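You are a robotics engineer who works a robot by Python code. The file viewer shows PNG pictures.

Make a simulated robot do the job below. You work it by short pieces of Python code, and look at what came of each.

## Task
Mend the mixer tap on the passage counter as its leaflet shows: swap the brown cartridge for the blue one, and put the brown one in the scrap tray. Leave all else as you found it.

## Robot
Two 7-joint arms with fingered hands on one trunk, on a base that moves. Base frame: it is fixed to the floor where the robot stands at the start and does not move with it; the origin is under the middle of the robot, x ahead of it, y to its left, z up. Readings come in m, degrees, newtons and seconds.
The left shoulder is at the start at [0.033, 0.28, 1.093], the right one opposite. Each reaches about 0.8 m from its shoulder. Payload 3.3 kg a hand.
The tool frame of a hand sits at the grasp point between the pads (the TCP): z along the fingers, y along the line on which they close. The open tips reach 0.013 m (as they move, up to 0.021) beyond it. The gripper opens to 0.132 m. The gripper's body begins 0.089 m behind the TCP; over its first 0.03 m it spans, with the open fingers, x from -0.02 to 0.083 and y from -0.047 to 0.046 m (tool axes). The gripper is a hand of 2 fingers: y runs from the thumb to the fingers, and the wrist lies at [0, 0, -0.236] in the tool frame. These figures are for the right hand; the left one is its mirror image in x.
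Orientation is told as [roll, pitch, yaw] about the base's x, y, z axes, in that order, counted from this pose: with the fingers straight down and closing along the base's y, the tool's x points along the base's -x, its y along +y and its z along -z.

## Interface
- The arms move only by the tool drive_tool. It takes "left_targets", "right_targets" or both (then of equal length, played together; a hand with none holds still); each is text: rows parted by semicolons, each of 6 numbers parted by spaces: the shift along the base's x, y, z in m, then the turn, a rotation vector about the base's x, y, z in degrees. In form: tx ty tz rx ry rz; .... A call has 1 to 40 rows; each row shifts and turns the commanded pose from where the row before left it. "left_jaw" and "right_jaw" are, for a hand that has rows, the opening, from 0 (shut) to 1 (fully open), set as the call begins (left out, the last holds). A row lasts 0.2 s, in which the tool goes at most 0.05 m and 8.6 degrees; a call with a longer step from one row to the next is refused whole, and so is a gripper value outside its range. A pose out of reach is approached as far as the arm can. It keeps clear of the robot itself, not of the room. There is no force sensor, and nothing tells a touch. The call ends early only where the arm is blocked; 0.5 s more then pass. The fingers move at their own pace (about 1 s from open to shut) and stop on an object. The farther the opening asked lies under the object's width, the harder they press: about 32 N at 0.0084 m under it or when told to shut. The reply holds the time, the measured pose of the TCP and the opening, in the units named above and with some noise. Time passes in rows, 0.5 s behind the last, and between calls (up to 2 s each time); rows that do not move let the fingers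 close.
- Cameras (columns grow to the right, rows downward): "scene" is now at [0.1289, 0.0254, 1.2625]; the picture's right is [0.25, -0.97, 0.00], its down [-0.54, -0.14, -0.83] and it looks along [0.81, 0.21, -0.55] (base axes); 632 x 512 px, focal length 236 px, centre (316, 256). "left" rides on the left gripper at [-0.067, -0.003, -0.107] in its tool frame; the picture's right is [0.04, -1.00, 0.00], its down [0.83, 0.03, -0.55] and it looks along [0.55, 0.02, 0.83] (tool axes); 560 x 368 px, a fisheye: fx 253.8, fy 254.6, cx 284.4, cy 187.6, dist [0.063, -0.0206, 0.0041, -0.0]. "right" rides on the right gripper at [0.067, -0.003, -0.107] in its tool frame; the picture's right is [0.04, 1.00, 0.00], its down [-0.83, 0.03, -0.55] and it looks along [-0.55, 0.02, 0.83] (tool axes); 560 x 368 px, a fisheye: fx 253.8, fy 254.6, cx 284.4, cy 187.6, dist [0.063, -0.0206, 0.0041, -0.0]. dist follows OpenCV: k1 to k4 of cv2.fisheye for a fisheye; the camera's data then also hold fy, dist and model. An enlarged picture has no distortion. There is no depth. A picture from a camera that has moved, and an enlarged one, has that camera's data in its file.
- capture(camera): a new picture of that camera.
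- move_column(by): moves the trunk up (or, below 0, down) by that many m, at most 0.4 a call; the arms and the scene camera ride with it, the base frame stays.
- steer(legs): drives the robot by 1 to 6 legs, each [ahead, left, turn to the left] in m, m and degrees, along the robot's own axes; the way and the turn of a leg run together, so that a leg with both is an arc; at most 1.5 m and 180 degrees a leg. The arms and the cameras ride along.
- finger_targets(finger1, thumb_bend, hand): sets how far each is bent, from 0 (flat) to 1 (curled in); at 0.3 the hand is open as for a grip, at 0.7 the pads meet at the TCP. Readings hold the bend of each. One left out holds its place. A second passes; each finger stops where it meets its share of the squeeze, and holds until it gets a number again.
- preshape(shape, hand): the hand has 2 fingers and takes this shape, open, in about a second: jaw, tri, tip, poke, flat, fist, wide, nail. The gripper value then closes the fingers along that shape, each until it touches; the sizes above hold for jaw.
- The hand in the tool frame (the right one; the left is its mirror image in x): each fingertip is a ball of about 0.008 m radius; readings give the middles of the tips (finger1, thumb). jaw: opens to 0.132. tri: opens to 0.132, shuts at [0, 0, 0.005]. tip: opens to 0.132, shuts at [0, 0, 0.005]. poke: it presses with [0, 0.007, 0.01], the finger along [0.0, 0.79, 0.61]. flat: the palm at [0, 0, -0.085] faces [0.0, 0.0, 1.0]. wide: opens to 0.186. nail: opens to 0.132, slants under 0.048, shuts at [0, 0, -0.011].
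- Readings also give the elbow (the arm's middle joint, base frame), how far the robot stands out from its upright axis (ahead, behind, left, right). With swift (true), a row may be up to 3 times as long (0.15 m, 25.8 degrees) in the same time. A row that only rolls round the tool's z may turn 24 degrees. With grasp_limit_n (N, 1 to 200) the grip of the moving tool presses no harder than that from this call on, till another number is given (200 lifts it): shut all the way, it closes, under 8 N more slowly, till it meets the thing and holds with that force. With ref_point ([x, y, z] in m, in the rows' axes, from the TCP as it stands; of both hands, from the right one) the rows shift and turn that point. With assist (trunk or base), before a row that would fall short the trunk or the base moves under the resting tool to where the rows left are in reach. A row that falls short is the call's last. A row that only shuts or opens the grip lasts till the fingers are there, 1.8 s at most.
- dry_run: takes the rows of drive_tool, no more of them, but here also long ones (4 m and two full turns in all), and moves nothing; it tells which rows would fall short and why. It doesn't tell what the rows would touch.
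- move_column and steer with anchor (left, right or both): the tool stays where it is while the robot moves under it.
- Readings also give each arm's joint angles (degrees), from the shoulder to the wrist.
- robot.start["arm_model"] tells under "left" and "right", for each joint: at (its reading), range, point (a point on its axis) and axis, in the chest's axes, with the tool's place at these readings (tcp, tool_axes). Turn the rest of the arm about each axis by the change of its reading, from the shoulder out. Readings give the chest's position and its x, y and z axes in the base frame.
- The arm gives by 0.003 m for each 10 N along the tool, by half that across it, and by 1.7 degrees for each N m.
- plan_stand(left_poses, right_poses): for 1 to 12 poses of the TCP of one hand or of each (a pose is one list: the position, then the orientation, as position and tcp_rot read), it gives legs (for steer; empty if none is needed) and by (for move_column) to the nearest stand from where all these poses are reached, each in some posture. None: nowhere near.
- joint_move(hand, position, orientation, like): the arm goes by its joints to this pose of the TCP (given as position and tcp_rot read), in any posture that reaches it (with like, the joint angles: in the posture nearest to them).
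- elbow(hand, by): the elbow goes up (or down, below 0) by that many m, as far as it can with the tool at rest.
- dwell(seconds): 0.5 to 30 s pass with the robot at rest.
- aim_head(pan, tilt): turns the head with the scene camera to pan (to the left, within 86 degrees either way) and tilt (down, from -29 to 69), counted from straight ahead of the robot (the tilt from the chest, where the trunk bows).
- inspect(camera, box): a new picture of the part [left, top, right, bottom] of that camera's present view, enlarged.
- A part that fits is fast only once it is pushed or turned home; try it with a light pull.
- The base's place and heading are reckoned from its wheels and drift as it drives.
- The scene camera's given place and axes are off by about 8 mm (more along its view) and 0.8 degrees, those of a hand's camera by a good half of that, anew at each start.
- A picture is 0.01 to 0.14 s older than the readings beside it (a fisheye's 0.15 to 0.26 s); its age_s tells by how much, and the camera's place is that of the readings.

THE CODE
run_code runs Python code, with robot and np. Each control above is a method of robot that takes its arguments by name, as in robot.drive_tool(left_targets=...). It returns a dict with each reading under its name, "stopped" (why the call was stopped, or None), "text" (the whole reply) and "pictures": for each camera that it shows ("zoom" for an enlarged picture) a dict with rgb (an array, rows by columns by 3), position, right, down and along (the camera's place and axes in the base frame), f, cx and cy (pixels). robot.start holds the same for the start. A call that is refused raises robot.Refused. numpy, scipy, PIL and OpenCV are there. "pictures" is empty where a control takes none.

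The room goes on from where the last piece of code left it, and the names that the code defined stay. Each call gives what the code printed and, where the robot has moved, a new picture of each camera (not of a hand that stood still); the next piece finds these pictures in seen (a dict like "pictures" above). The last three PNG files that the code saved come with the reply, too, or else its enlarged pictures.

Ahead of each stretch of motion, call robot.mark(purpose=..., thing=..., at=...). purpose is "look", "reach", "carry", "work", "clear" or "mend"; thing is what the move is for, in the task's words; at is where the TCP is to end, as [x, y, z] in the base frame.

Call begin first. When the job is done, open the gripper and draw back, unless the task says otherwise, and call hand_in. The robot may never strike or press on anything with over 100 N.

Request:
begin()

```text
The code runs in /workdir/runs/start0.
time: 0.0
left_position: [0.3235, 0.2532, 1.0769]
left_tcp_rot: [0.1, 0.2, 0.0]
left_width: 0.1319
left_shape: jaw
left_bend: [0.3, 0.3]
left_fingertips: [[0.0, 0.0735, 0.0045], [-0.0009, -0.0754, 0.0051]]
left_joint angles: [162.0, 26.1, -121.7, 104.4, -83.7, 57.8, -116.3]
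left_elbow: [0.1463, 0.3863, 1.34]
right_position: [0.3949, -0.1048, 1.0793]
right_tcp_rot: [0.0, 0.1, 0.1]
right_width: 0.1319
right_shape: jaw
right_bend: [0.3, 0.3]
right_fingertips: [[0.0001, 0.0734, 0.0051], [-0.0008, -0.074, 0.0053]]
right_joint angles: [150.9, -8.4, -127.9, 65.0, -84.0, 69.2, 55.9]
right_elbow: [0.2027, -0.216, 1.3223]
trunk travel left (down, up): [-0.375, 0.386]
robot x, y, heading: [0.0008, -0.0008, 0.0]
stands out: [0.444, 0.28, 0.457, 0.338]
chest position: [0.0173, 0.0013, 1.0936]
chest axes: [[0.9978, -0.0001, -0.0668], [0.0, 1.0, -0.001], [0.0668, 0.001, 0.9978]]
head pan, tilt: [14.3, 33.4]
at 0 s; pictures: scene, right, left
```

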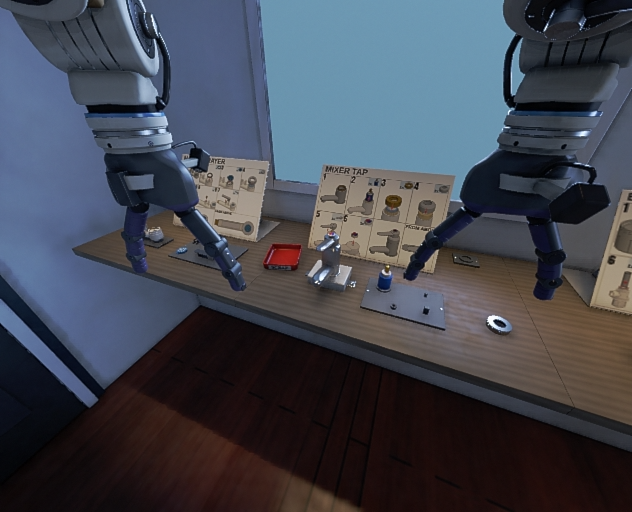

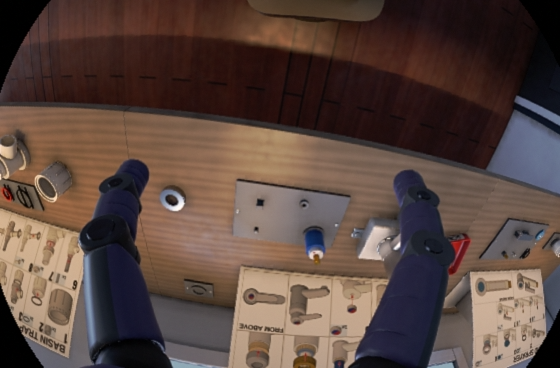

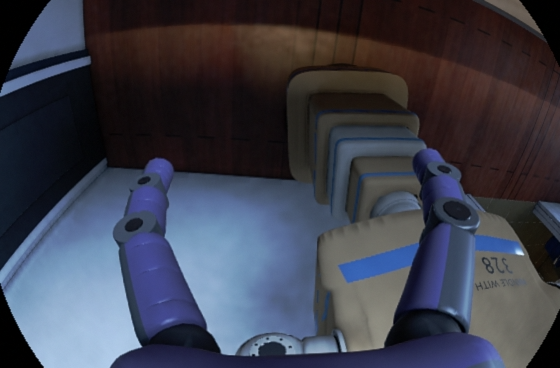

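```python
from PIL import Image
def sv(p,name):
    Image.fromarray(np.asarray(p['rgb']).astype(np.uint8)).save(name)
r=robot.inspect(camera="scene",box=[305,160,465,280]); sv(r['pictures']['zoom'],'a.png'); print(r['text'])
r=robot.inspect(camera="scene",box=[295,215,385,305]); sv(r['pictures']['zoom'],'b.png')
r=robot.inspect(camera="scene",box=[350,240,530,350]); sv(r['pictures']['zoom'],'c.png')
print({k:(v if k!='rgb' else v.shape) for k,v in r['pictures']['zoom'].items()})
print(robot.start.keys()); print(robot.start['arm_model'])
```

```text
3.95 times; it has an f, cx and cy of its own
{'position': array([0.1289, 0.0254, 1.2625]), 'right': array([ 2.476e-01, -9.689e-01,  1.000e-04]), 'down': array([-0.5355, -0.137 , -0.8334]), 'along': array([ 0.8074,  0.2063, -0.5527]), 'f': 826.8, 'cx': -119.4, 'cy': 119.1, 'age_s': 0.044, 'rgb': (512, 632, 3)}
dict_keys(['stopped', 'text', 'time', 'left_position', 'left_tcp_rot', 'left_width', 'left_shape', 'left_bend', 'left_fingertips', 'left_joint angles', 'left_elbow', 'right_position', 'right_tcp_rot', 'right_width', 'right_shape', 'right_bend', 'right_fingertips', 'right_joint angles', 'right_elbow', 'trunk travel left (down, up)', 'robot x, y, heading', 'stands out', 'chest position', 'chest axes', 'head pan, tilt', 'pictures', 'arm_model'])
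{'left': {'at': [162.0, 26.11, -121.7, 104.36, -83.72, 57.75, -116.34], 'range': [[-66.0, 170.0], [-23.0, 147.0], [-147.0, 147.0], [2.0, 144.0], [-84.0, 84.0], [-115.0, 115.0], [-172.0, 172.0]], 'point': [[0.0163, 0.2131, 0.001], [0.0163, 0.2792, 0.001], [0.0402, 0.3175, 0.0758], [0.1136, 0.3854, 0.2557], [0.2299, 0.224, 0.2759], [0.286, 0.2506, 0.242], [0.2898, 0.2507, 0.1871]], 'axis': [[0.0001, -1.0, -0.001], [-0.9521, -0.0004, 0.3058], [-0.2746, -0.4392, -0.8554], [0.7394, 0.4723, -0.4799], [-0.4185, -0.236, -0.877], [-0.4434, 0.8958, -0.0295], [-0.069, -0.0013, 0.9976]], 'slides': [False, False, False, False, False, False, False], 'tcp': [0.3023, 0.2509, 0.0062], 'tool_axes': [[-0.9976, -0.0007, -0.069], [-0.0008, 1.0, 0.0013], [0.069, 0.0013, -0.9976]]}, 'right': {'at': [150.93, -8.37, -127.89, 65.0, -83.99, 69.19, 55.94], 'range': [[-66.0, 170.0], [-23.0, 147.0], [-147.0, 147.0], [2.0, 144.0], [-84.0, 84.0], [-115.0, 115.0], [-172.0, 172.0]], 'point': [[0.0163, -0.2152, 0.0006], [0.0163, -0.2813, 0.0005], [0.058, -0.2686, 0.0762], [0.1691, -0.217, 0.2416], [0.3021, -0.0703, 0.2699], [0.3585, -0.1074, 0.2486], [0.3623, -0.1074, 0.1937]], 'axis': [[0.0001, -1.0, -0.001], [0.8756, 0.0005, -0.483], [0.4779, 0.1447, 0.8664], [-0.7342, 0.6073, 0.3035], [0.2292, -0.199, 0.9528], [0.5587, 0.8285, 0.0386], [0.0689, 0.0, -0.9976]], 'slides': [False, False, False, False, False, False, False], 'tcp': [0.3748, -0.1074, 0.0128], 'tool_axes': [[-0.9976, 0.0001, -0.0689], [0.0001, 1.0, 0.0], [0.0689, 0.0, -0.9976]]}}
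at 0 s; pictures: a.png, b.png, c.png
```

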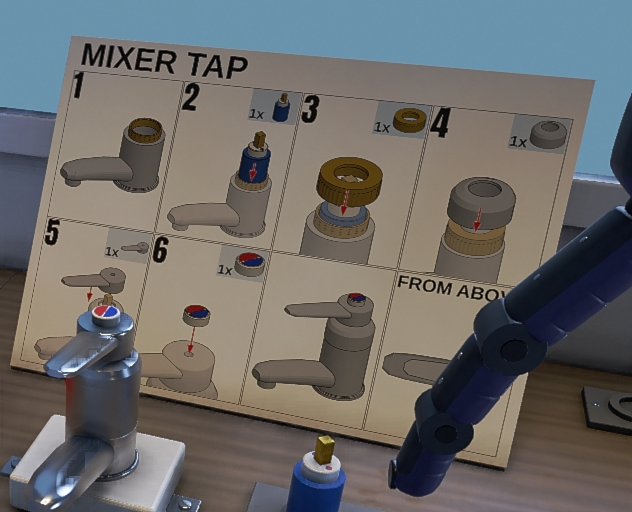

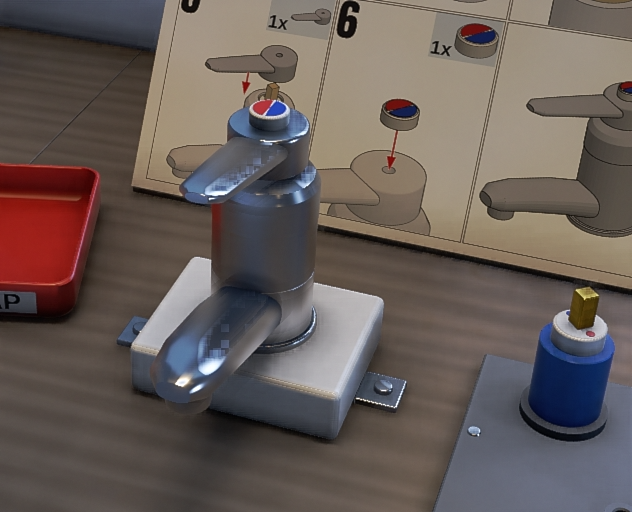

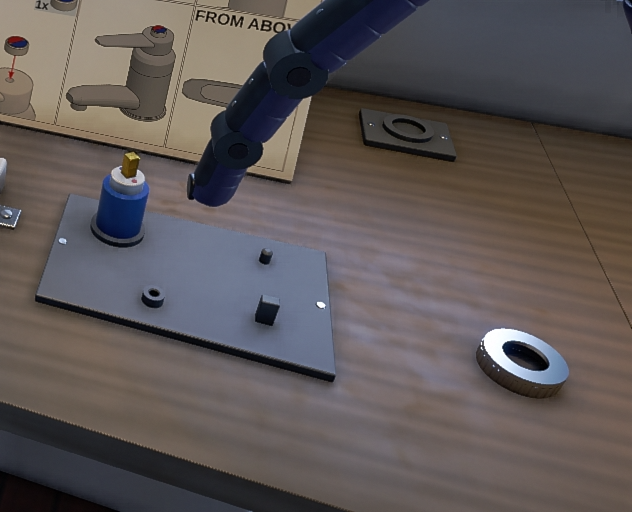

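```python
r=robot.inspect(camera="scene",box=[345,170,410,230]); sv(r['pictures']['zoom'],'a.png'); print(r['text'])
r=robot.inspect(camera="right",box=[230,255,400,368]); p=r['pictures']['zoom']; Image.fromarray(p['rgb'][::-1,::-1]).save('b.png'); print(r['text'])
r=robot.inspect(camera="right",box=[225,165,405,275]); p=r['pictures']['zoom']; Image.fromarray(p['rgb'][::-1,::-1]).save('c.png')
```

```text
8.53 times; it has an f, cx and cy of its own
2.67 times; it has an f, cx and cy of its own
at 0 s; pictures: a.png, b.png, c.png
```

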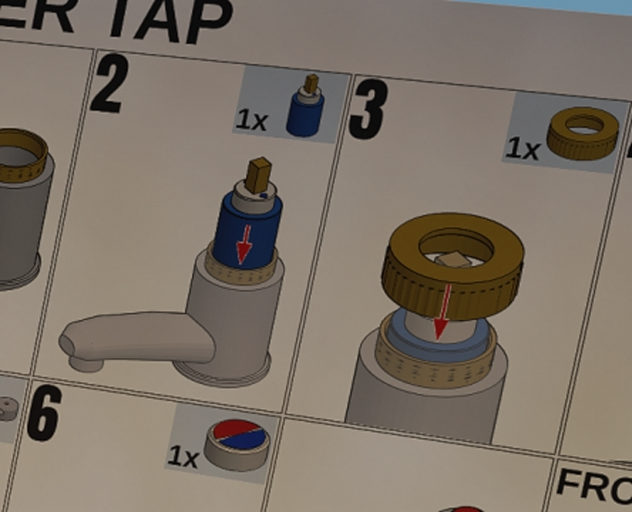

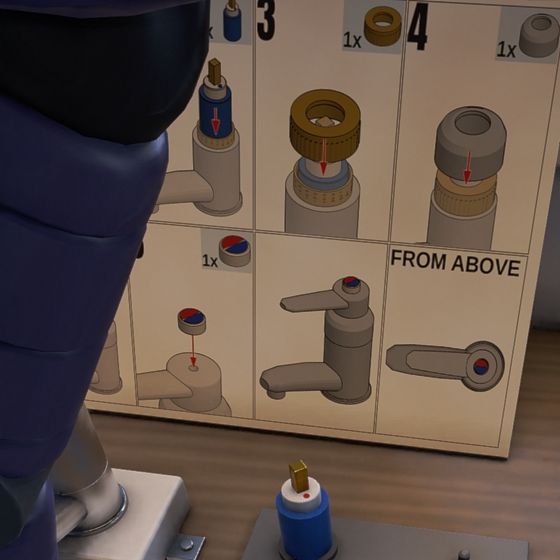

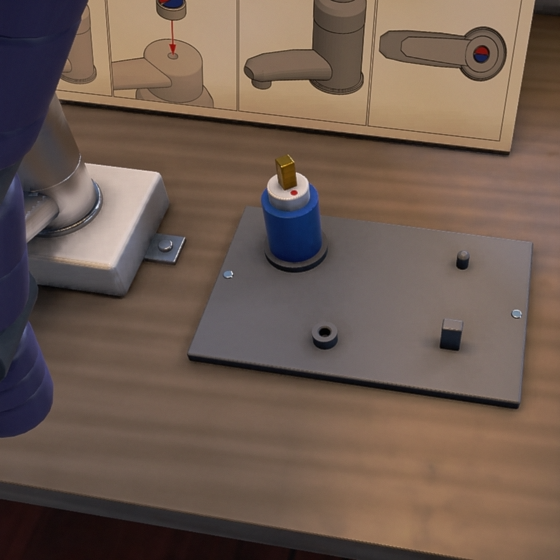

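```python
r=robot.inspect(camera="scene",box=[385,170,455,230]); sv(r['pictures']['zoom'],'a.png'); print(r['text'])
r=robot.inspect(camera="scene",box=[305,205,375,265]); sv(r['pictures']['zoom'],'b.png'); print(r['text'])
r=robot.inspect(camera="scene",box=[230,210,330,290]); sv(r['pictures']['zoom'],'c.png'); print(r['text'])
```

```text
8.53 times; it has an f, cx and cy of its own
8.53 times; it has an f, cx and cy of its own
6.32 times; it has an f, cx and cy of its own
at 0 s; pictures: a.png, b.png, c.png
```

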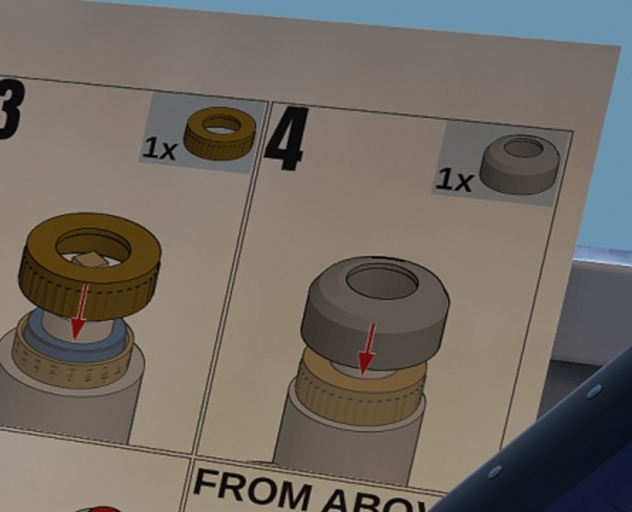

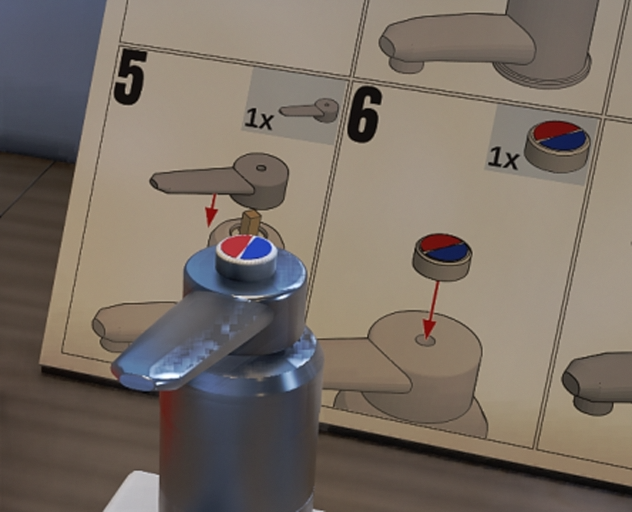

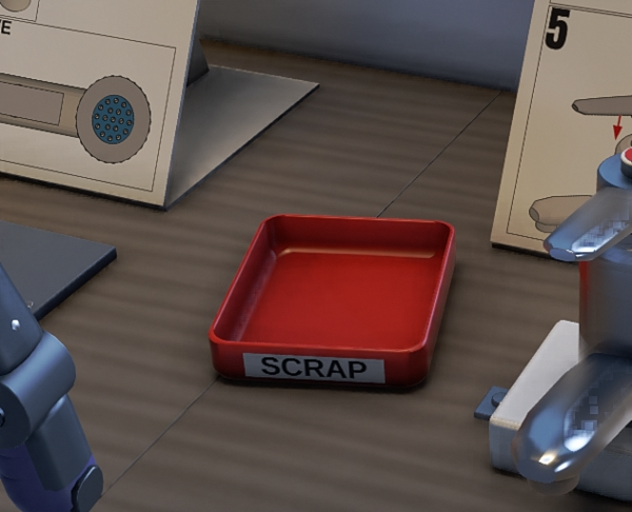

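```python
import cv2
from scipy.spatial.transform import Rotation as Rot
np.set_printoptions(precision=4,suppress=True)
def ray(p,u,v):
    x=(u-p['cx'])/p['f']; y=(v-p['cy'])/p.get('fy',p['f'])
    if p.get('dist') is not None and 'fish' in str(p.get('model','')):
        pt=cv2.fisheye.undistortPoints(np.array([[[x,y]]],float),np.eye(3),np.array(p['dist'],float))[0,0]; x,y=pt
    d=np.array(p['along'])+x*np.array(p['right'])+y*np.array(p['down'])
    return np.array(p['position'],float),d/np.linalg.norm(d)
def tri(*obs):
    A=np.zeros((3,3));b=np.zeros(3);rs=[]
    for p,u,v in obs:
        o,d=ray(p,u,v);M=np.eye(3)-np.outer(d,d);A+=M;b+=M@o;rs.append((o,d))
    X=np.linalg.solve(A,b)
    return X,[round(float(np.linalg.norm(np.cross(X-o,d))),4) for o,d in rs]
def onz(p,u,v,z):
    o,d=ray(p,u,v); return o+d*(z-o[2])/d[2]
def proj(p,X):
    d=np.array(X)-p['position']; x=d@p['right']/(d@p['along']); y=d@p['down']/(d@p['along'])
    if p.get('dist') is not None and 'fish' in str(p.get('model','')):
        x,y=cv2.fisheye.distortPoints(np.array([[[x,y]]],float),np.eye(3),np.array(p['dist'],float))[0,0]
    return np.array([p['cx']+x*p['f'],p['cy']+y*p.get('fy',p['f'])])
def zoom(cam,box,name=None):
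    r=robot.inspect(camera=cam,box=[int(round(b)) for b in box]); p=r['pictures']['zoom']
    if name: sv(p,name)
    return p
S1=zoom('scene',[350,250,455,335],'a.png')
R1=zoom('right',[228,160,358,275],'b.png')
for p in (S1,R1,robot.start['pictures']['right']): print({k:(v if k!='rgb' else v.shape) for k,v in p.items()})
```

```text
{'position': array([0.1289, 0.0254, 1.2625]), 'right': array([ 0.2476, -0.9689,  0.0001]), 'down': array([-0.5355, -0.137 , -0.8334]), 'along': array([ 0.8074,  0.2063, -0.5527]), 'f': 1417.4, 'cx': -204.6, 'cy': 36.3, 'age_s': 0.044, 'rgb': (512, 632, 3)}
{'position': array([ 0.3288, -0.1084,  1.1857]), 'right': array([-0.0416,  0.9992, -0.0028]), 'down': array([0.8333, 0.0362, 0.5517]), 'along': array([ 0.5513,  0.0207, -0.8341]), 'f': 1037.0, 'cx': 241.4, 'cy': 148.9, 'age_s': 0.202, 'rgb': (560, 560, 3)}
{'position': array([ 0.3288, -0.1084,  1.1857]), 'right': array([-0.0416,  0.9992, -0.0028]), 'down': array([0.8333, 0.0362, 0.5517]), 'along': array([ 0.5513,  0.0207, -0.8341]), 'f': 253.8, 'cx': 284.4, 'cy': 187.6, 'fy': 254.6, 'dist': array([ 0.063 , -0.0206,  0.0041, -0.    ]), 'model': 'fisheye', 'age_s': 0.202, 'rgb': (368, 560, 3)}
at 0 s; pictures: a.png, b.png
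```

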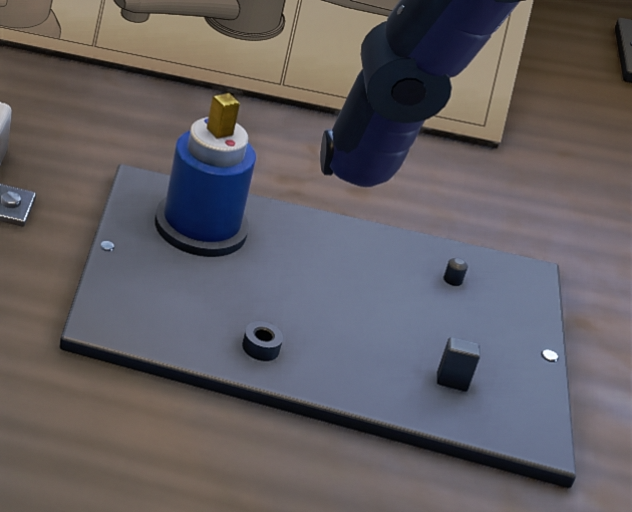

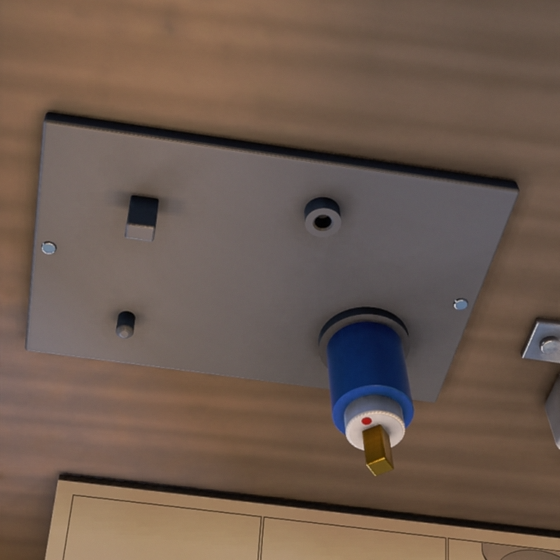

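```python
pts={'screwL':((107,245),(461,304)),'screwR':((550,355),(49,248)),'ring':((263,335),(323,222)),'sq':((463,345),(140,233)),'peg':((456,263),(124,331)),
'red':((230,143),(366,421)),'stem':((225,99),(380,466)),'cNL':((61,338),(518,189)),'cNR':((574,474),(44,121)),'cFR':((558,264),(26,350)),'cFL':((119,165),(436,402))}
for k,(a,b) in pts.items(): print(k,*tri((S1,*a),(R1,*b)))
S2=zoom('scene',[295,215,375,300],'a.png')
R2=zoom('right',[345,205,435,295],'b.png')
```

```text
screwL [0.6596 0.0087 0.8085] [0.0032, 0.0032]
screwR [ 0.6491 -0.19    0.7931] [0.0009, 0.0009]
ring [ 0.6124 -0.0618  0.8112] [0.0021, 0.0021]
sq [ 0.6176 -0.1433  0.8189] [0.0008, 0.0008]
peg [ 0.6948 -0.1541  0.8002] [0.0013, 0.0013]
red [ 0.684  -0.0396  0.8612] [0.0034, 0.0034]
stem [ 0.691  -0.0344  0.8804] [0.0033, 0.0033]
cNL [0.592  0.0238 0.8082] [0.0023, 0.0023]
cNR [ 0.5741 -0.1858  0.7986] [0.0005, 0.0005]
cFR [ 0.7252 -0.2084  0.7849] [0.0015, 0.0015]
cFL [0.729  0.007  0.8051] [0.0044, 0.0044]
at 0 s; pictures: a.png, b.png
```

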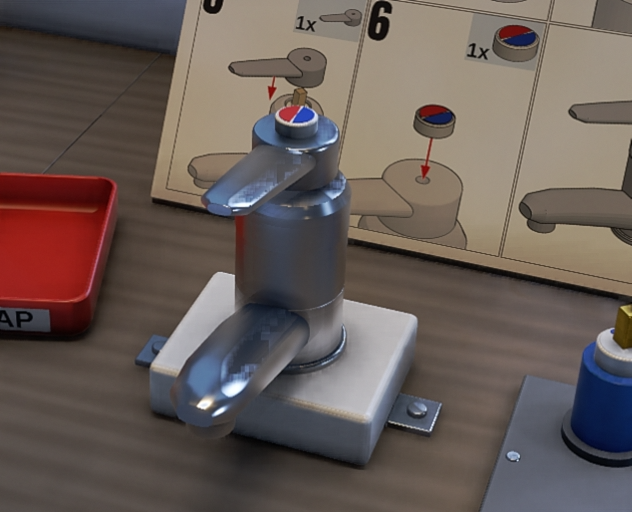

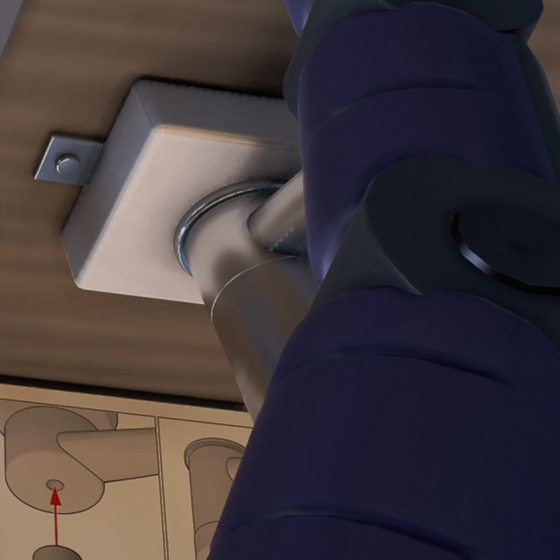

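```python
S0=robot.start['pictures']['scene']; R0=robot.start['pictures']['right']
for n,(u,v) in dict(e1=(72,249),e2=(300,322),e3=(630,428),back=(500,252),trayN=(281,268),trayF=(286,247),leafBL=(308,248),leafBR=(433,273)).items(): print(n,onz(S0,u,v,0.797))
for n,(u,v) in dict(corner=(200,305),door=(98,398),basebd=(630,455)).items(): print(n,onz(S0,u,v,0.0))
print('base front',onz(R0,315,20,0.2),onz(R0,315,20,0.1))
print('tap screw',tri((S2,417,409),(R2,66,165)))
print('block NR',tri((S2,377,424),(R2,157,124)),'FR',tri((S2,418,316),(R2,78,289)))
c=onz(S2,296,342,0.83); print('tap base',c)
o,d=ray(S2,296,116); t=(c[0]-o[0])/d[0]; print('cap',o+t*d)
print('leaf top', tri((S0,322,166),(R0,405,400)))
poses=[[0.66,0.115,0.96,0,0,0],[0.66,0.115,1.03,0,0,0],[0.66,0.115,0.88,0,0,0],[0.615,-0.145,0.83,0,0,0],[0.69,-0.15,0.82,0,0,0],[0.69,0.26,0.85,0,0,0]]
r=robot.plan_stand(right_poses=poses); print(r['text'])
```

```text
e1 [0.6286 1.0958 0.797 ]
e2 [0.5081 0.1638 0.797 ]
e3 [ 0.4281 -0.4499  0.797 ]
back [ 1.002  -0.4487  0.797 ]
trayN [0.7103 0.2939 0.797 ]
trayF [0.8406 0.3248 0.797 ]
leafBL [0.8543 0.2419 0.797 ]
leafBR [ 0.8063 -0.1911  0.797 ]
corner [1.1269 1.1643 0.    ]
door [0.4343 1.2464 0.    ]
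basebd [ 0.817  -1.1814  0.    ]
base front [ 0.2637 -0.0048  0.2   ] [0.2571 0.0057 0.1   ]
tap screw (array([0.6873, 0.0577, 0.8054]), [0.0037, 0.0037])
block NR (array([0.6322, 0.0721, 0.839 ]), [0.0042, 0.0042]) FR (array([0.7302, 0.0647, 0.8328]), [0.0049, 0.0049])
tap base [0.689  0.1197 0.83  ]
cap [0.689  0.1245 0.9574]
leaf top (array([0.9854, 0.216 , 1.0806]), [0.0156, 0.0156])
legs: [[0.3, 0.3, 0.0]]
by: 0.0
at 0 s; pictures: scene
```

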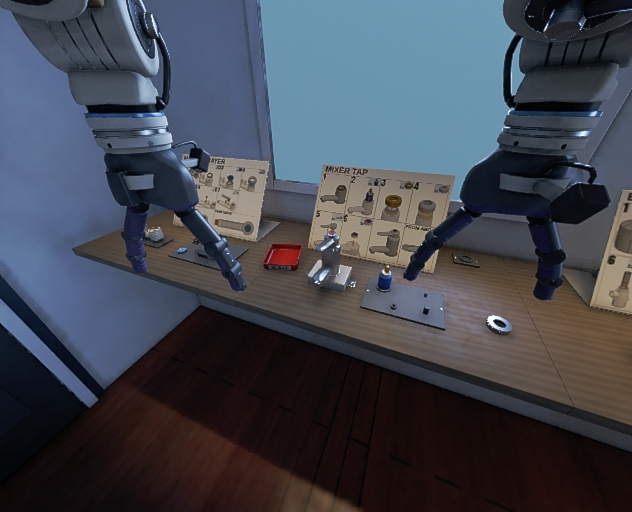

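```python
from scipy.optimize import least_squares
AM=robot.start['arm_model']
def fk(q,hand='right',full=False):
    m=AM[hand]; R=np.eye(3); t=np.zeros(3); P=[]
    for i in range(7):
        p=np.array(m['point'][i]);a=np.array(m['axis'][i]);a=a/np.linalg.norm(a)
        P.append(R@p+t)
        Ri=Rot.from_rotvec(a*np.radians(q[i]-m['at'][i])).as_matrix()
        t=R@(p-Ri@p)+t; R=R@Ri
    pos=R@np.array(m['tcp'])+t; A=R@np.array(m['tool_axes']).T
    return (pos,A,P) if full else (pos,A)
B0=np.diag([-1.,1,-1])
def toolR(rpy): return Rot.from_euler('xyz',rpy,degrees=True).as_matrix()@B0
CA=np.array(robot.start['chest axes']).T; CP=np.array(robot.start['chest position'])
p,A=fk(AM['right']['at']); print(CA@p+CP, CA@A)
def ik(pos,rpy,base,q0,hand='right',w=1e-4):
    Rb=Rot.from_euler('z',base[2],degrees=True).as_matrix(); cp=Rb@CP+np.array([base[0],base[1],base[3]]); ca=Rb@CA
    T=toolR(rpy); rg=np.array(AM[hand]['range'])
    def f(q):
        p,A=fk(q,hand); return np.r_[(ca@p+cp-pos),0.2*Rot.from_matrix(ca@A@T.T).as_rotvec(),w*np.radians(q-q0)]
    s=least_squares(f,np.clip(q0,rg[:,0]+3.1,rg[:,1]-3.1),bounds=(rg[:,0]+3,rg[:,1]-3))
    P=fk(s.x,hand,True)[2]
    return s.x,np.linalg.norm(s.fun[:6]),ca@P[3]+cp
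q0=np.array(AM['right']['at'])
for base in [(0.28,0.28,-7,0),(0.28,0.28,-7,0.1),(0.28,0.28,-7,0.2),(0.3,0.2,0,0.1)]:
    print(base)
    for P in poses:
        q,e,el=ik(np.array(P[:3]),[0,0,-7],base,q0); print('  ',P[:3],q.round(0),round(e,4),el.round(2))
```

```text
[ 0.3921 -0.1061  1.0814] [[-1.      0.0001  0.0021]
 [ 0.0001  1.     -0.001 ]
 [-0.0021 -0.001  -1.    ]]
(0.28, 0.28, -7, 0)
   [0.66, 0.115, 0.96] [ 136.    6. -115.   90.  -70.   42.   82.] 0.0 [ 0.5  -0.03  1.28]
   [0.66, 0.115, 1.03] [ 144.    2. -117.   78.  -78.   54.   70.] 0.0 [ 0.48 -0.01  1.31]
   [0.66, 0.115, 0.88] [ 126.    7. -118.   96.  -63.   30.   88.] 0.0 [ 0.53 -0.04  1.24]
   [0.615, -0.145, 0.83] [ 134.   44. -144.  107.  -60.   20.   55.] 0.0 [ 0.44 -0.21  1.22]
   [0.69, -0.15, 0.82] [ 123.   33. -143.   83.  -57.   29.   47.] 0.0 [ 0.49 -0.17  1.2 ]
   [0.69, 0.26, 0.85] [ 113.  -20. -109.   58.  -75.   29.   79.] 0.0073 [0.55 0.09 1.17]
(0.28, 0.28, -7, 0.1)
   [0.66, 0.115, 0.96] [ 124.    7. -119.   96.  -62.   27.   89.] 0.0 [ 0.54 -0.04  1.33]
   [0.66, 0.115, 1.03] [ 132.    7. -116.   93.  -67.   37.   85.] 0.0 [ 0.51 -0.04  1.37]
   [0.66, 0.115, 0.88] [ 111.    6. -120.   94.  -61.   16.   87.] 0.0 [ 0.56 -0.04  1.27]
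   [0.615, -0.145, 0.83] [ 116.   44. -144.  102.  -50.    9.   54.] 0.0 [ 0.47 -0.22  1.26]
   [0.69, -0.15, 0.82] [ 108.   32. -143.   78.  -47.   21.   48.] 0.0 [ 0.51 -0.17  1.24]
   [0.69, 0.26, 0.85] [  93.  -20. -102.   50.  -79.    7.   70.] 0.0088 [0.56 0.09 1.18]
(0.28, 0.28, -7, 0.2)
   [0.66, 0.115, 0.96] [ 109.    5. -122.   93.  -59.   14.   87.] 0.0 [ 0.56 -0.04  1.36]
   [0.66, 0.115, 1.03] [ 120.    6. -121.   96.  -60.   23.   89.] 0.0 [ 0.54 -0.04  1.41]
   [0.66, 0.115, 0.88] [  98.    3. -126.   85.  -54.    7.   83.] 0.0 [ 0.57 -0.03  1.3 ]
   [0.615, -0.145, 0.83] [  98.   39. -144.   89.  -39.    4.   51.] 0.0 [ 0.5  -0.2   1.29]
   [0.69, -0.15, 0.82] [  91.   27. -142.   63.  -39.   19.   46.] 0.0 [ 0.53 -0.15  1.26]
   [0.69, 0.26, 0.85] [ 57. -20. -41.  33. -72. -66.  22.] 0.014 [0.52 0.09 1.15]
(0.3, 0.2, 0, 0.1)
   [0.66, 0.115, 0.96] [ 124.    4. -114.  102.  -62.   25.  105.] 0.0 [ 0.59 -0.07  1.33]
   [0.66, 0.115, 1.03] [ 132.    5. -109.   99.  -68.   36.  102.] 0.0 [ 0.57 -0.08  1.37]
   [0.66, 0.115, 0.88] [ 114.    1. -120.  100.  -58.   15.  105.] 0.0 [ 0.61 -0.06  1.28]
   [0.615, -0.145, 0.83] [ 119.   46. -144.  122.  -51.   -3.   74.] 0.0 [ 0.54 -0.28  1.26]
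   [0.69, -0.15, 0.82] [ 114.   38. -143.  102.  -48.    8.   66.] 0.0 [ 0.57 -0.25  1.25]
   [0.69, 0.26, 0.85] [ 91. -20. -96.  54. -80.   0.  82.] 0.0187 [0.6  0.05 1.18]
at 0 s; pictures: none, as the robot has not moved
```

```python
L0=robot.start['pictures']['left']
for (u,v),(u2,v2) in [((292,75),(400,72)),((311,97),(405,97)),((331,128),(412,128)),((349,160),(415,160)),((320,236),(520,228))]:
    o,d=ray(L0,u,v);o2,d2=ray(L0,u2,v2)
    print([ (o+d*(y-o[1])/d[1]).round(2).tolist() for y in (0.2,0.15,0.1)], [(o2+d2*(y-o2[1])/d2[1]).round(2).tolist() for y in (-0.2,-0.15,-0.1)])
T1=zoom('scene',[250,225,320,285],'a.png')
rg=np.array(AM['right']['range'])
PP=[[0.689,0.122,0.96],[0.689,0.122,1.02],[0.689,0.122,0.89],[0.617,-0.145,0.83],[0.695,-0.154,0.815],[0.75,0.295,0.85]]
def margin(pos,base):
    Rb=Rot.from_euler('z',base[2],degrees=True).as_matrix(); cp=Rb@CP+np.array([base[0],base[1],base[3]]); ca=Rb@CA
    def f(q):
        p,A=fk(np.r_[q,0]); z=ca@A[:,2]
        m=(q-rg[:6].mean(1))/(np.diff(rg[:6])[:,0]/2)
        return np.r_[ca@p+cp-pos,0.2*(z-[0,0,-1]),0.002*m**4]
    s=least_squares(f,[120,10,-120,85,-60,25],bounds=(rg[:6,0],rg[:6,1]),max_nfev=40)
    return s.x,np.linalg.norm(s.fun[:6])
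for base in [(0.3,0.3,0,0),(0.3,0.36,0,0),(0.32,0.3,10,0),(0.32,0.25,15,0),(0.3,0.36,0,0.1)]:
    print(base)
    for P in PP:
        q,e=margin(np.array(P),base); print('  ',P,q.round(0),round(e,4))
```

```text
[[0.08, 0.2, -0.84], [-0.22, 0.15, -2.88], [-0.53, 0.1, -4.91]] [[0.26, -0.2, 0.2], [0.28, -0.15, 0.31], [0.29, -0.1, 0.42]]
[[0.27, 0.2, 0.67], [0.14, 0.15, 0.16], [0.02, 0.1, -0.36]] [[0.18, -0.2, 0.28], [0.2, -0.15, 0.38], [0.22, -0.1, 0.48]]
[[0.29, 0.2, 0.91], [0.18, 0.15, 0.64], [0.08, 0.1, 0.36]] [[0.09, -0.2, 0.37], [0.12, -0.15, 0.46], [0.15, -0.1, 0.55]]
[[0.29, 0.2, 1.0], [0.2, 0.15, 0.82], [0.1, 0.1, 0.63]] [[-0.01, -0.2, 0.44], [0.04, -0.15, 0.52], [0.08, -0.1, 0.6]]
[[0.08, 0.2, 0.87], [-0.23, 0.15, 0.56], [-0.55, 0.1, 0.24]] [[0.1, -0.2, 0.92], [0.13, -0.15, 0.95], [0.17, -0.1, 0.98]]
(0.3, 0.3, 0, 0)
   [0.689, 0.122, 0.96] [ 141.   16. -122.  100.  -66.   41.] 0.0
   [0.689, 0.122, 1.02] [ 149.   12. -125.   93.  -67.   53.] 0.0
   [0.689, 0.122, 0.89] [ 130.   18. -120.  105.  -64.   29.] 0.0
   [0.617, -0.145, 0.83] [ 136.   68. -134.  116.  -80.   11.] 0.0
   [0.695, -0.154, 0.815] [ 122.   55. -130.   92.  -74.   15.] 0.0
   [0.75, 0.295, 0.85] [ 117.  -22. -130.   53.  -61.   46.] 0.0001
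(0.3, 0.36, 0, 0)
   [0.689, 0.122, 0.96] [ 143.   25. -126.  104.  -68.   40.] 0.0
   [0.689, 0.122, 1.02] [ 151.   20. -130.   96.  -70.   51.] 0.0
   [0.689, 0.122, 0.89] [ 132.   27. -123.  108.  -66.   27.] 0.0
   [0.617, -0.145, 0.83] [ 139.   73. -137.  104.  -84.   11.] 0.0
   [0.695, -0.154, 0.815] [ 122.   58. -131.   80.  -76.   17.] 0.0
   [0.75, 0.295, 0.85] [ 118.   -8. -123.   68.  -65.   36.] 0.0
(0.32, 0.3, 10, 0)
   [0.689, 0.122, 0.96] [ 146.   32. -120.  120.  -69.   38.] 0.0
   [0.689, 0.122, 1.02] [ 156.   28. -122.  113.  -71.   49.] 0.0
   [0.689, 0.122, 0.89] [ 134.   33. -120.  125.  -66.   25.] 0.0
   [0.617, -0.145, 0.83] [ 145.   74. -147.  126.  -84.    8.] 0.0502
   [0.695, -0.154, 0.815] [ 147.   79. -146.  109.  -84.    8.] 0.0001
   [0.75, 0.295, 0.85] [ 120.   -2. -120.   82.  -63.   30.] 0.0
(0.32, 0.25, 15, 0)
   [0.689, 0.122, 0.96] [ 145.   29. -117.  122.  -67.   38.] 0.0
   [0.689, 0.122, 1.02] [ 155.   26. -119.  114.  -70.   49.] 0.0
   [0.689, 0.122, 0.89] [ 134.   30. -117.  126.  -65.   24.] 0.0
   [0.617, -0.145, 0.83] [ 149.   72. -147.  144.  -84.    8.] 0.0473
   [0.695, -0.154, 0.815] [ 147.   78. -147.  119.  -84.    7.] 0.0151
   [0.75, 0.295, 0.85] [ 120.   -5. -120.   78.  -64.   32.] 0.0
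(0.3, 0.36, 0, 0.1)
   [0.689, 0.122, 0.96] [ 126.   28. -122.  109.  -66.   22.] 0.0
   [0.689, 0.122, 1.02] [ 136.   26. -124.  107.  -67.   32.] 0.0
   [0.689, 0.122, 0.89] [ 114.   29. -121.  107.  -65.   11.] 0.0
   [0.617, -0.145, 0.83] [ 102.   75. -116.   99.  -73.   -1.] 0.0
   [0.695, -0.154, 0.815] [  97.   59. -116.   74.  -68.    8.] 0.0
   [0.75, 0.295, 0.85] [ 101.   -9. -120.   61.  -66.   21.] 0.0
at 0 s; pictures: a.png
```

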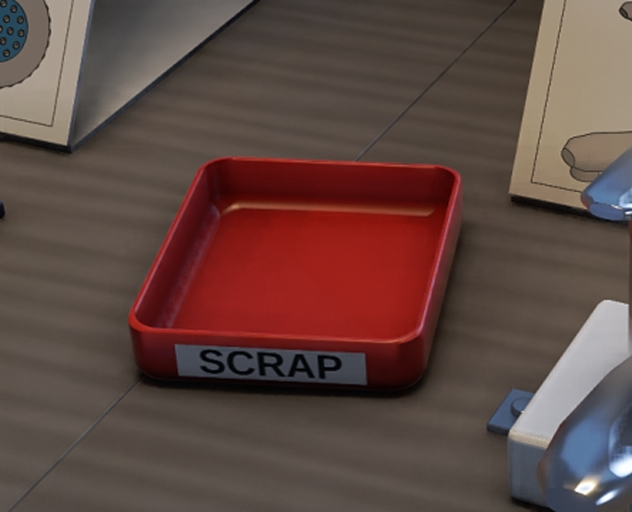

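```python
robot.mark(purpose="reach",thing="mixer tap",at=[0.685,0.205,1.079])
r=robot.steer(legs=[[0.29,0.31,0]]); print(r['text'])
P1=r['pictures']
robot.mark(purpose="look",thing="mixer tap",at=list(map(float,r['right_position'])))
r=robot.aim_head(pan=-40,tilt=45); print(r['text'])
```

```text
time: 3.0
left_position: [0.6134, 0.5629, 1.0741]
left_tcp_rot: [0.0, 0.3, -0.1]
left_width: 0.1319
left_shape: jaw
left_bend: [0.3, 0.3]
left_fingertips: [[0.0, 0.0735, 0.0045], [-0.0009, -0.0754, 0.0051]]
left_joint angles: [161.9, 26.1, -121.7, 104.3, -83.7, 57.8, -116.4]
left_elbow: [0.437, 0.6959, 1.3393]
right_position: [0.6846, 0.2039, 1.0794]
right_tcp_rot: [-0.1, 0.2, 0.0]
right_width: 0.1319
right_shape: jaw
right_bend: [0.3, 0.3]
right_fingertips: [[0.0001, 0.0734, 0.0051], [-0.0008, -0.074, 0.0053]]
right_joint angles: [150.9, -8.6, -128.3, 64.8, -83.9, 69.5, 55.7]
right_elbow: [0.4892, 0.0929, 1.3249]
trunk travel left (down, up): [-0.375, 0.386]
robot x, y, heading: [0.2894, 0.3097, -0.2]
stands out: [0.445, 0.306, 0.458, 0.338]
chest position: [0.3071, 0.3102, 1.0929]
chest axes: [[0.9977, -0.0024, -0.0671], [0.0024, 1.0, -0.0013], [0.0671, 0.0011, 0.9977]]
head pan, tilt: [14.3, 33.4]
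time: 4.6
left_position: [0.6114, 0.5618, 1.0759]
left_tcp_rot: [0.0, 0.2, -0.1]
left_width: 0.1319
left_shape: jaw
left_bend: [0.3, 0.3]
left_fingertips: [[0.0, 0.0735, 0.0045], [-0.0009, -0.0754, 0.0051]]
left_joint angles: [161.9, 26.1, -121.7, 104.3, -83.7, 57.8, -116.3]
left_elbow: [0.4387, 0.6966, 1.341]
right_position: [0.6839, 0.2025, 1.0796]
right_tcp_rot: [-0.1, 0.1, 0.0]
right_width: 0.1319
right_shape: jaw
right_bend: [0.3, 0.3]
right_fingertips: [[0.0001, 0.0734, 0.0051], [-0.0008, -0.074, 0.0053]]
right_joint angles: [151.0, -8.6, -128.2, 64.8, -84.0, 69.5, 55.8]
right_elbow: [0.4911, 0.0949, 1.3237]
trunk travel left (down, up): [-0.375, 0.386]
robot x, y, heading: [0.2892, 0.3094, -0.2]
stands out: [0.445, 0.306, 0.457, 0.338]
chest position: [0.3052, 0.3097, 1.0932]
chest axes: [[0.9978, -0.0025, -0.0668], [0.0024, 1.0, -0.0009], [0.0668, 0.0008, 0.9978]]
head pan, tilt: [-39.9, 45.1]
at 5 s; pictures: scene, right, left
```

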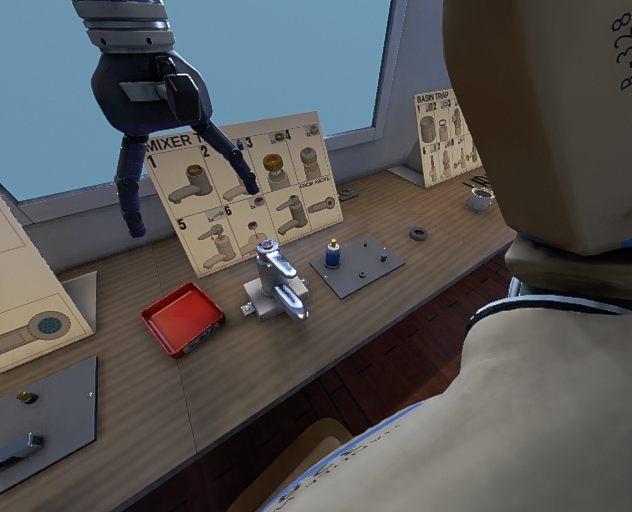

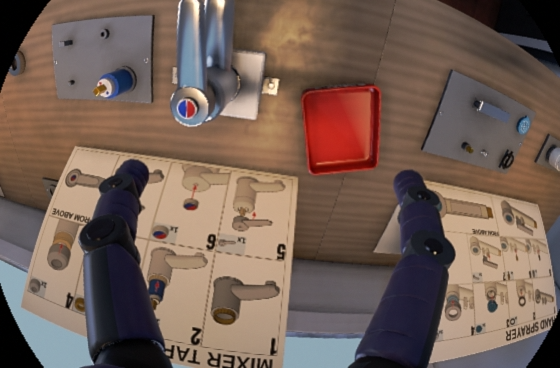

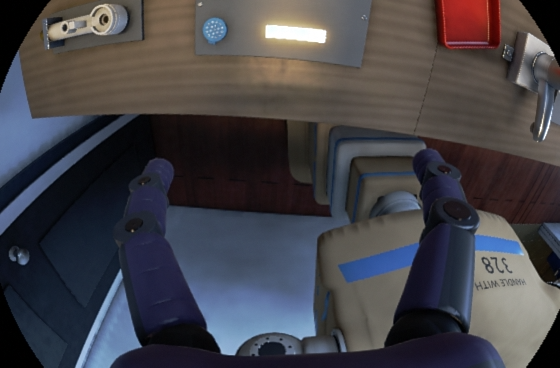

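```python
S3=zoom('scene',[225,230,330,330],'a.png')
R3=zoom('right',[165,15,290,140],'b.png')
R4=zoom('right',[45,5,160,115],'c.png')
for i in range(3):
    p=zoom('right',[165,15,290,140]); print(p['position'],p['along'],p['right'],p['f'],p['cx'],p['cy'])
for p in (R3,R4,seen['right'],S3): print({k:(v if k!='rgb' else v.shape) for k,v in p.items()})
```

```text
[0.6184 0.2013 1.1862] [ 0.5513  0.0193 -0.8341] [-0.0388  0.9993 -0.0025] 854.3 519.2 720.9
[0.6184 0.2013 1.1862] [ 0.5513  0.0193 -0.8341] [-0.0388  0.9993 -0.0025] 854.3 519.2 720.9
[0.6184 0.2013 1.1862] [ 0.5513  0.0193 -0.8341] [-0.0388  0.9993 -0.0025] 854.3 519.2 720.9
{'position': array([0.6184, 0.2013, 1.1862]), 'right': array([-0.0388,  0.9993, -0.0025]), 'down': array([0.8333, 0.0337, 0.5516]), 'along': array([ 0.5513,  0.0193, -0.8341]), 'f': 854.3, 'cx': 519.2, 'cy': 720.9, 'age_s': 0.203, 'rgb': (560, 560, 3)}
{'position': array([0.6184, 0.2013, 1.1862]), 'right': array([-0.0388,  0.9993, -0.0025]), 'down': array([0.8333, 0.0337, 0.5516]), 'along': array([ 0.5513,  0.0193, -0.8341]), 'f': 305.8, 'cx': 655.7, 'cy': 655.7, 'age_s': 0.203, 'rgb': (560, 560, 3)}
{'position': array([0.6184, 0.2013, 1.1862]), 'right': array([-0.0388,  0.9993, -0.0025]), 'down': array([0.8333, 0.0337, 0.5516]), 'along': array([ 0.5513,  0.0193, -0.8341]), 'f': 253.8, 'cx': 284.4, 'cy': 187.6, 'fy': 254.6, 'dist': array([ 0.063 , -0.0206,  0.0041, -0.    ]), 'model': 'fisheye', 'age_s': 0.203, 'rgb': (368, 560, 3)}
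{'position': array([0.3909, 0.2534, 1.2436]), 'right': array([-0.6433, -0.7656,  0.0029]), 'down': array([-0.5442,  0.4547, -0.7051]), 'along': array([ 0.5385, -0.4551, -0.7091]), 'f': 1205.7, 'cx': 513.1, 'cy': 133.1, 'age_s': 0.045, 'rgb': (512, 632, 3)}
at 5 s; pictures: a.png, b.png, c.png
```

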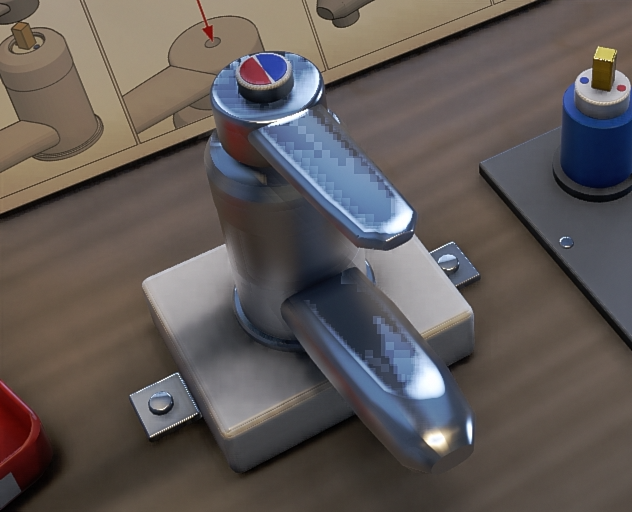

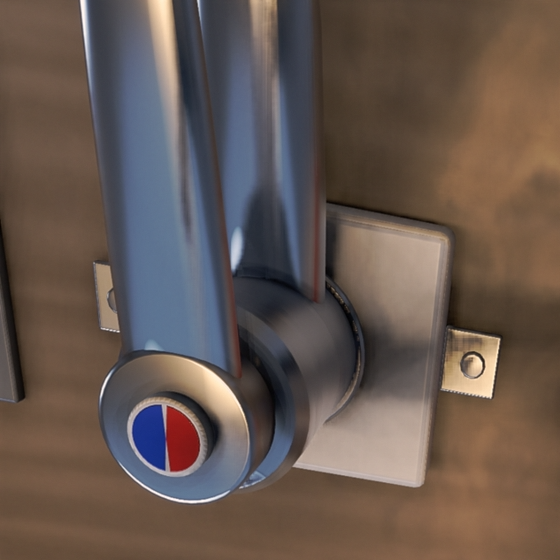

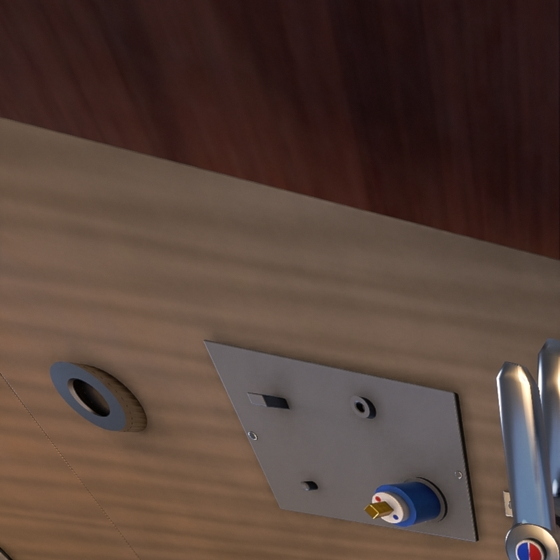

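```python
S4=zoom('scene',[305,225,410,305],'a.png')
L1=zoom('left',[460,20,560,150],'b.png')
R5=zoom('right',[160,78,220,138],'c.png')
```

```text
at 5 s; pictures: a.png, b.png, c.png
```

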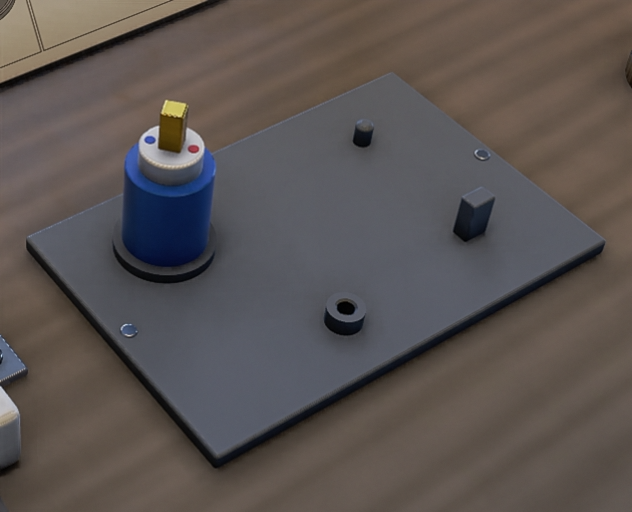

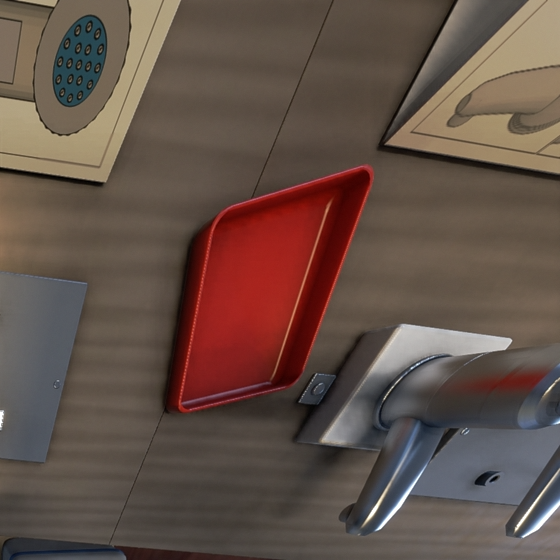

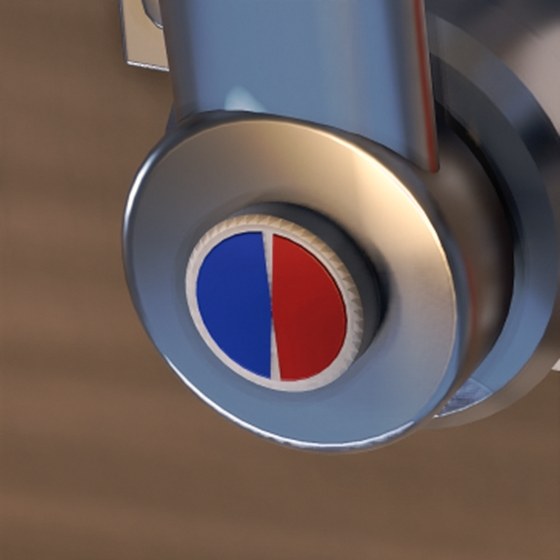

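```python
R6=zoom('right',[88,60,156,108],'a.png')
R7=zoom('right',[52,20,118,88],'b.png')
S5=zoom('scene',[240,228,310,290],'c.png')
```

```text
at 5 s; pictures: a.png, b.png, c.png
```

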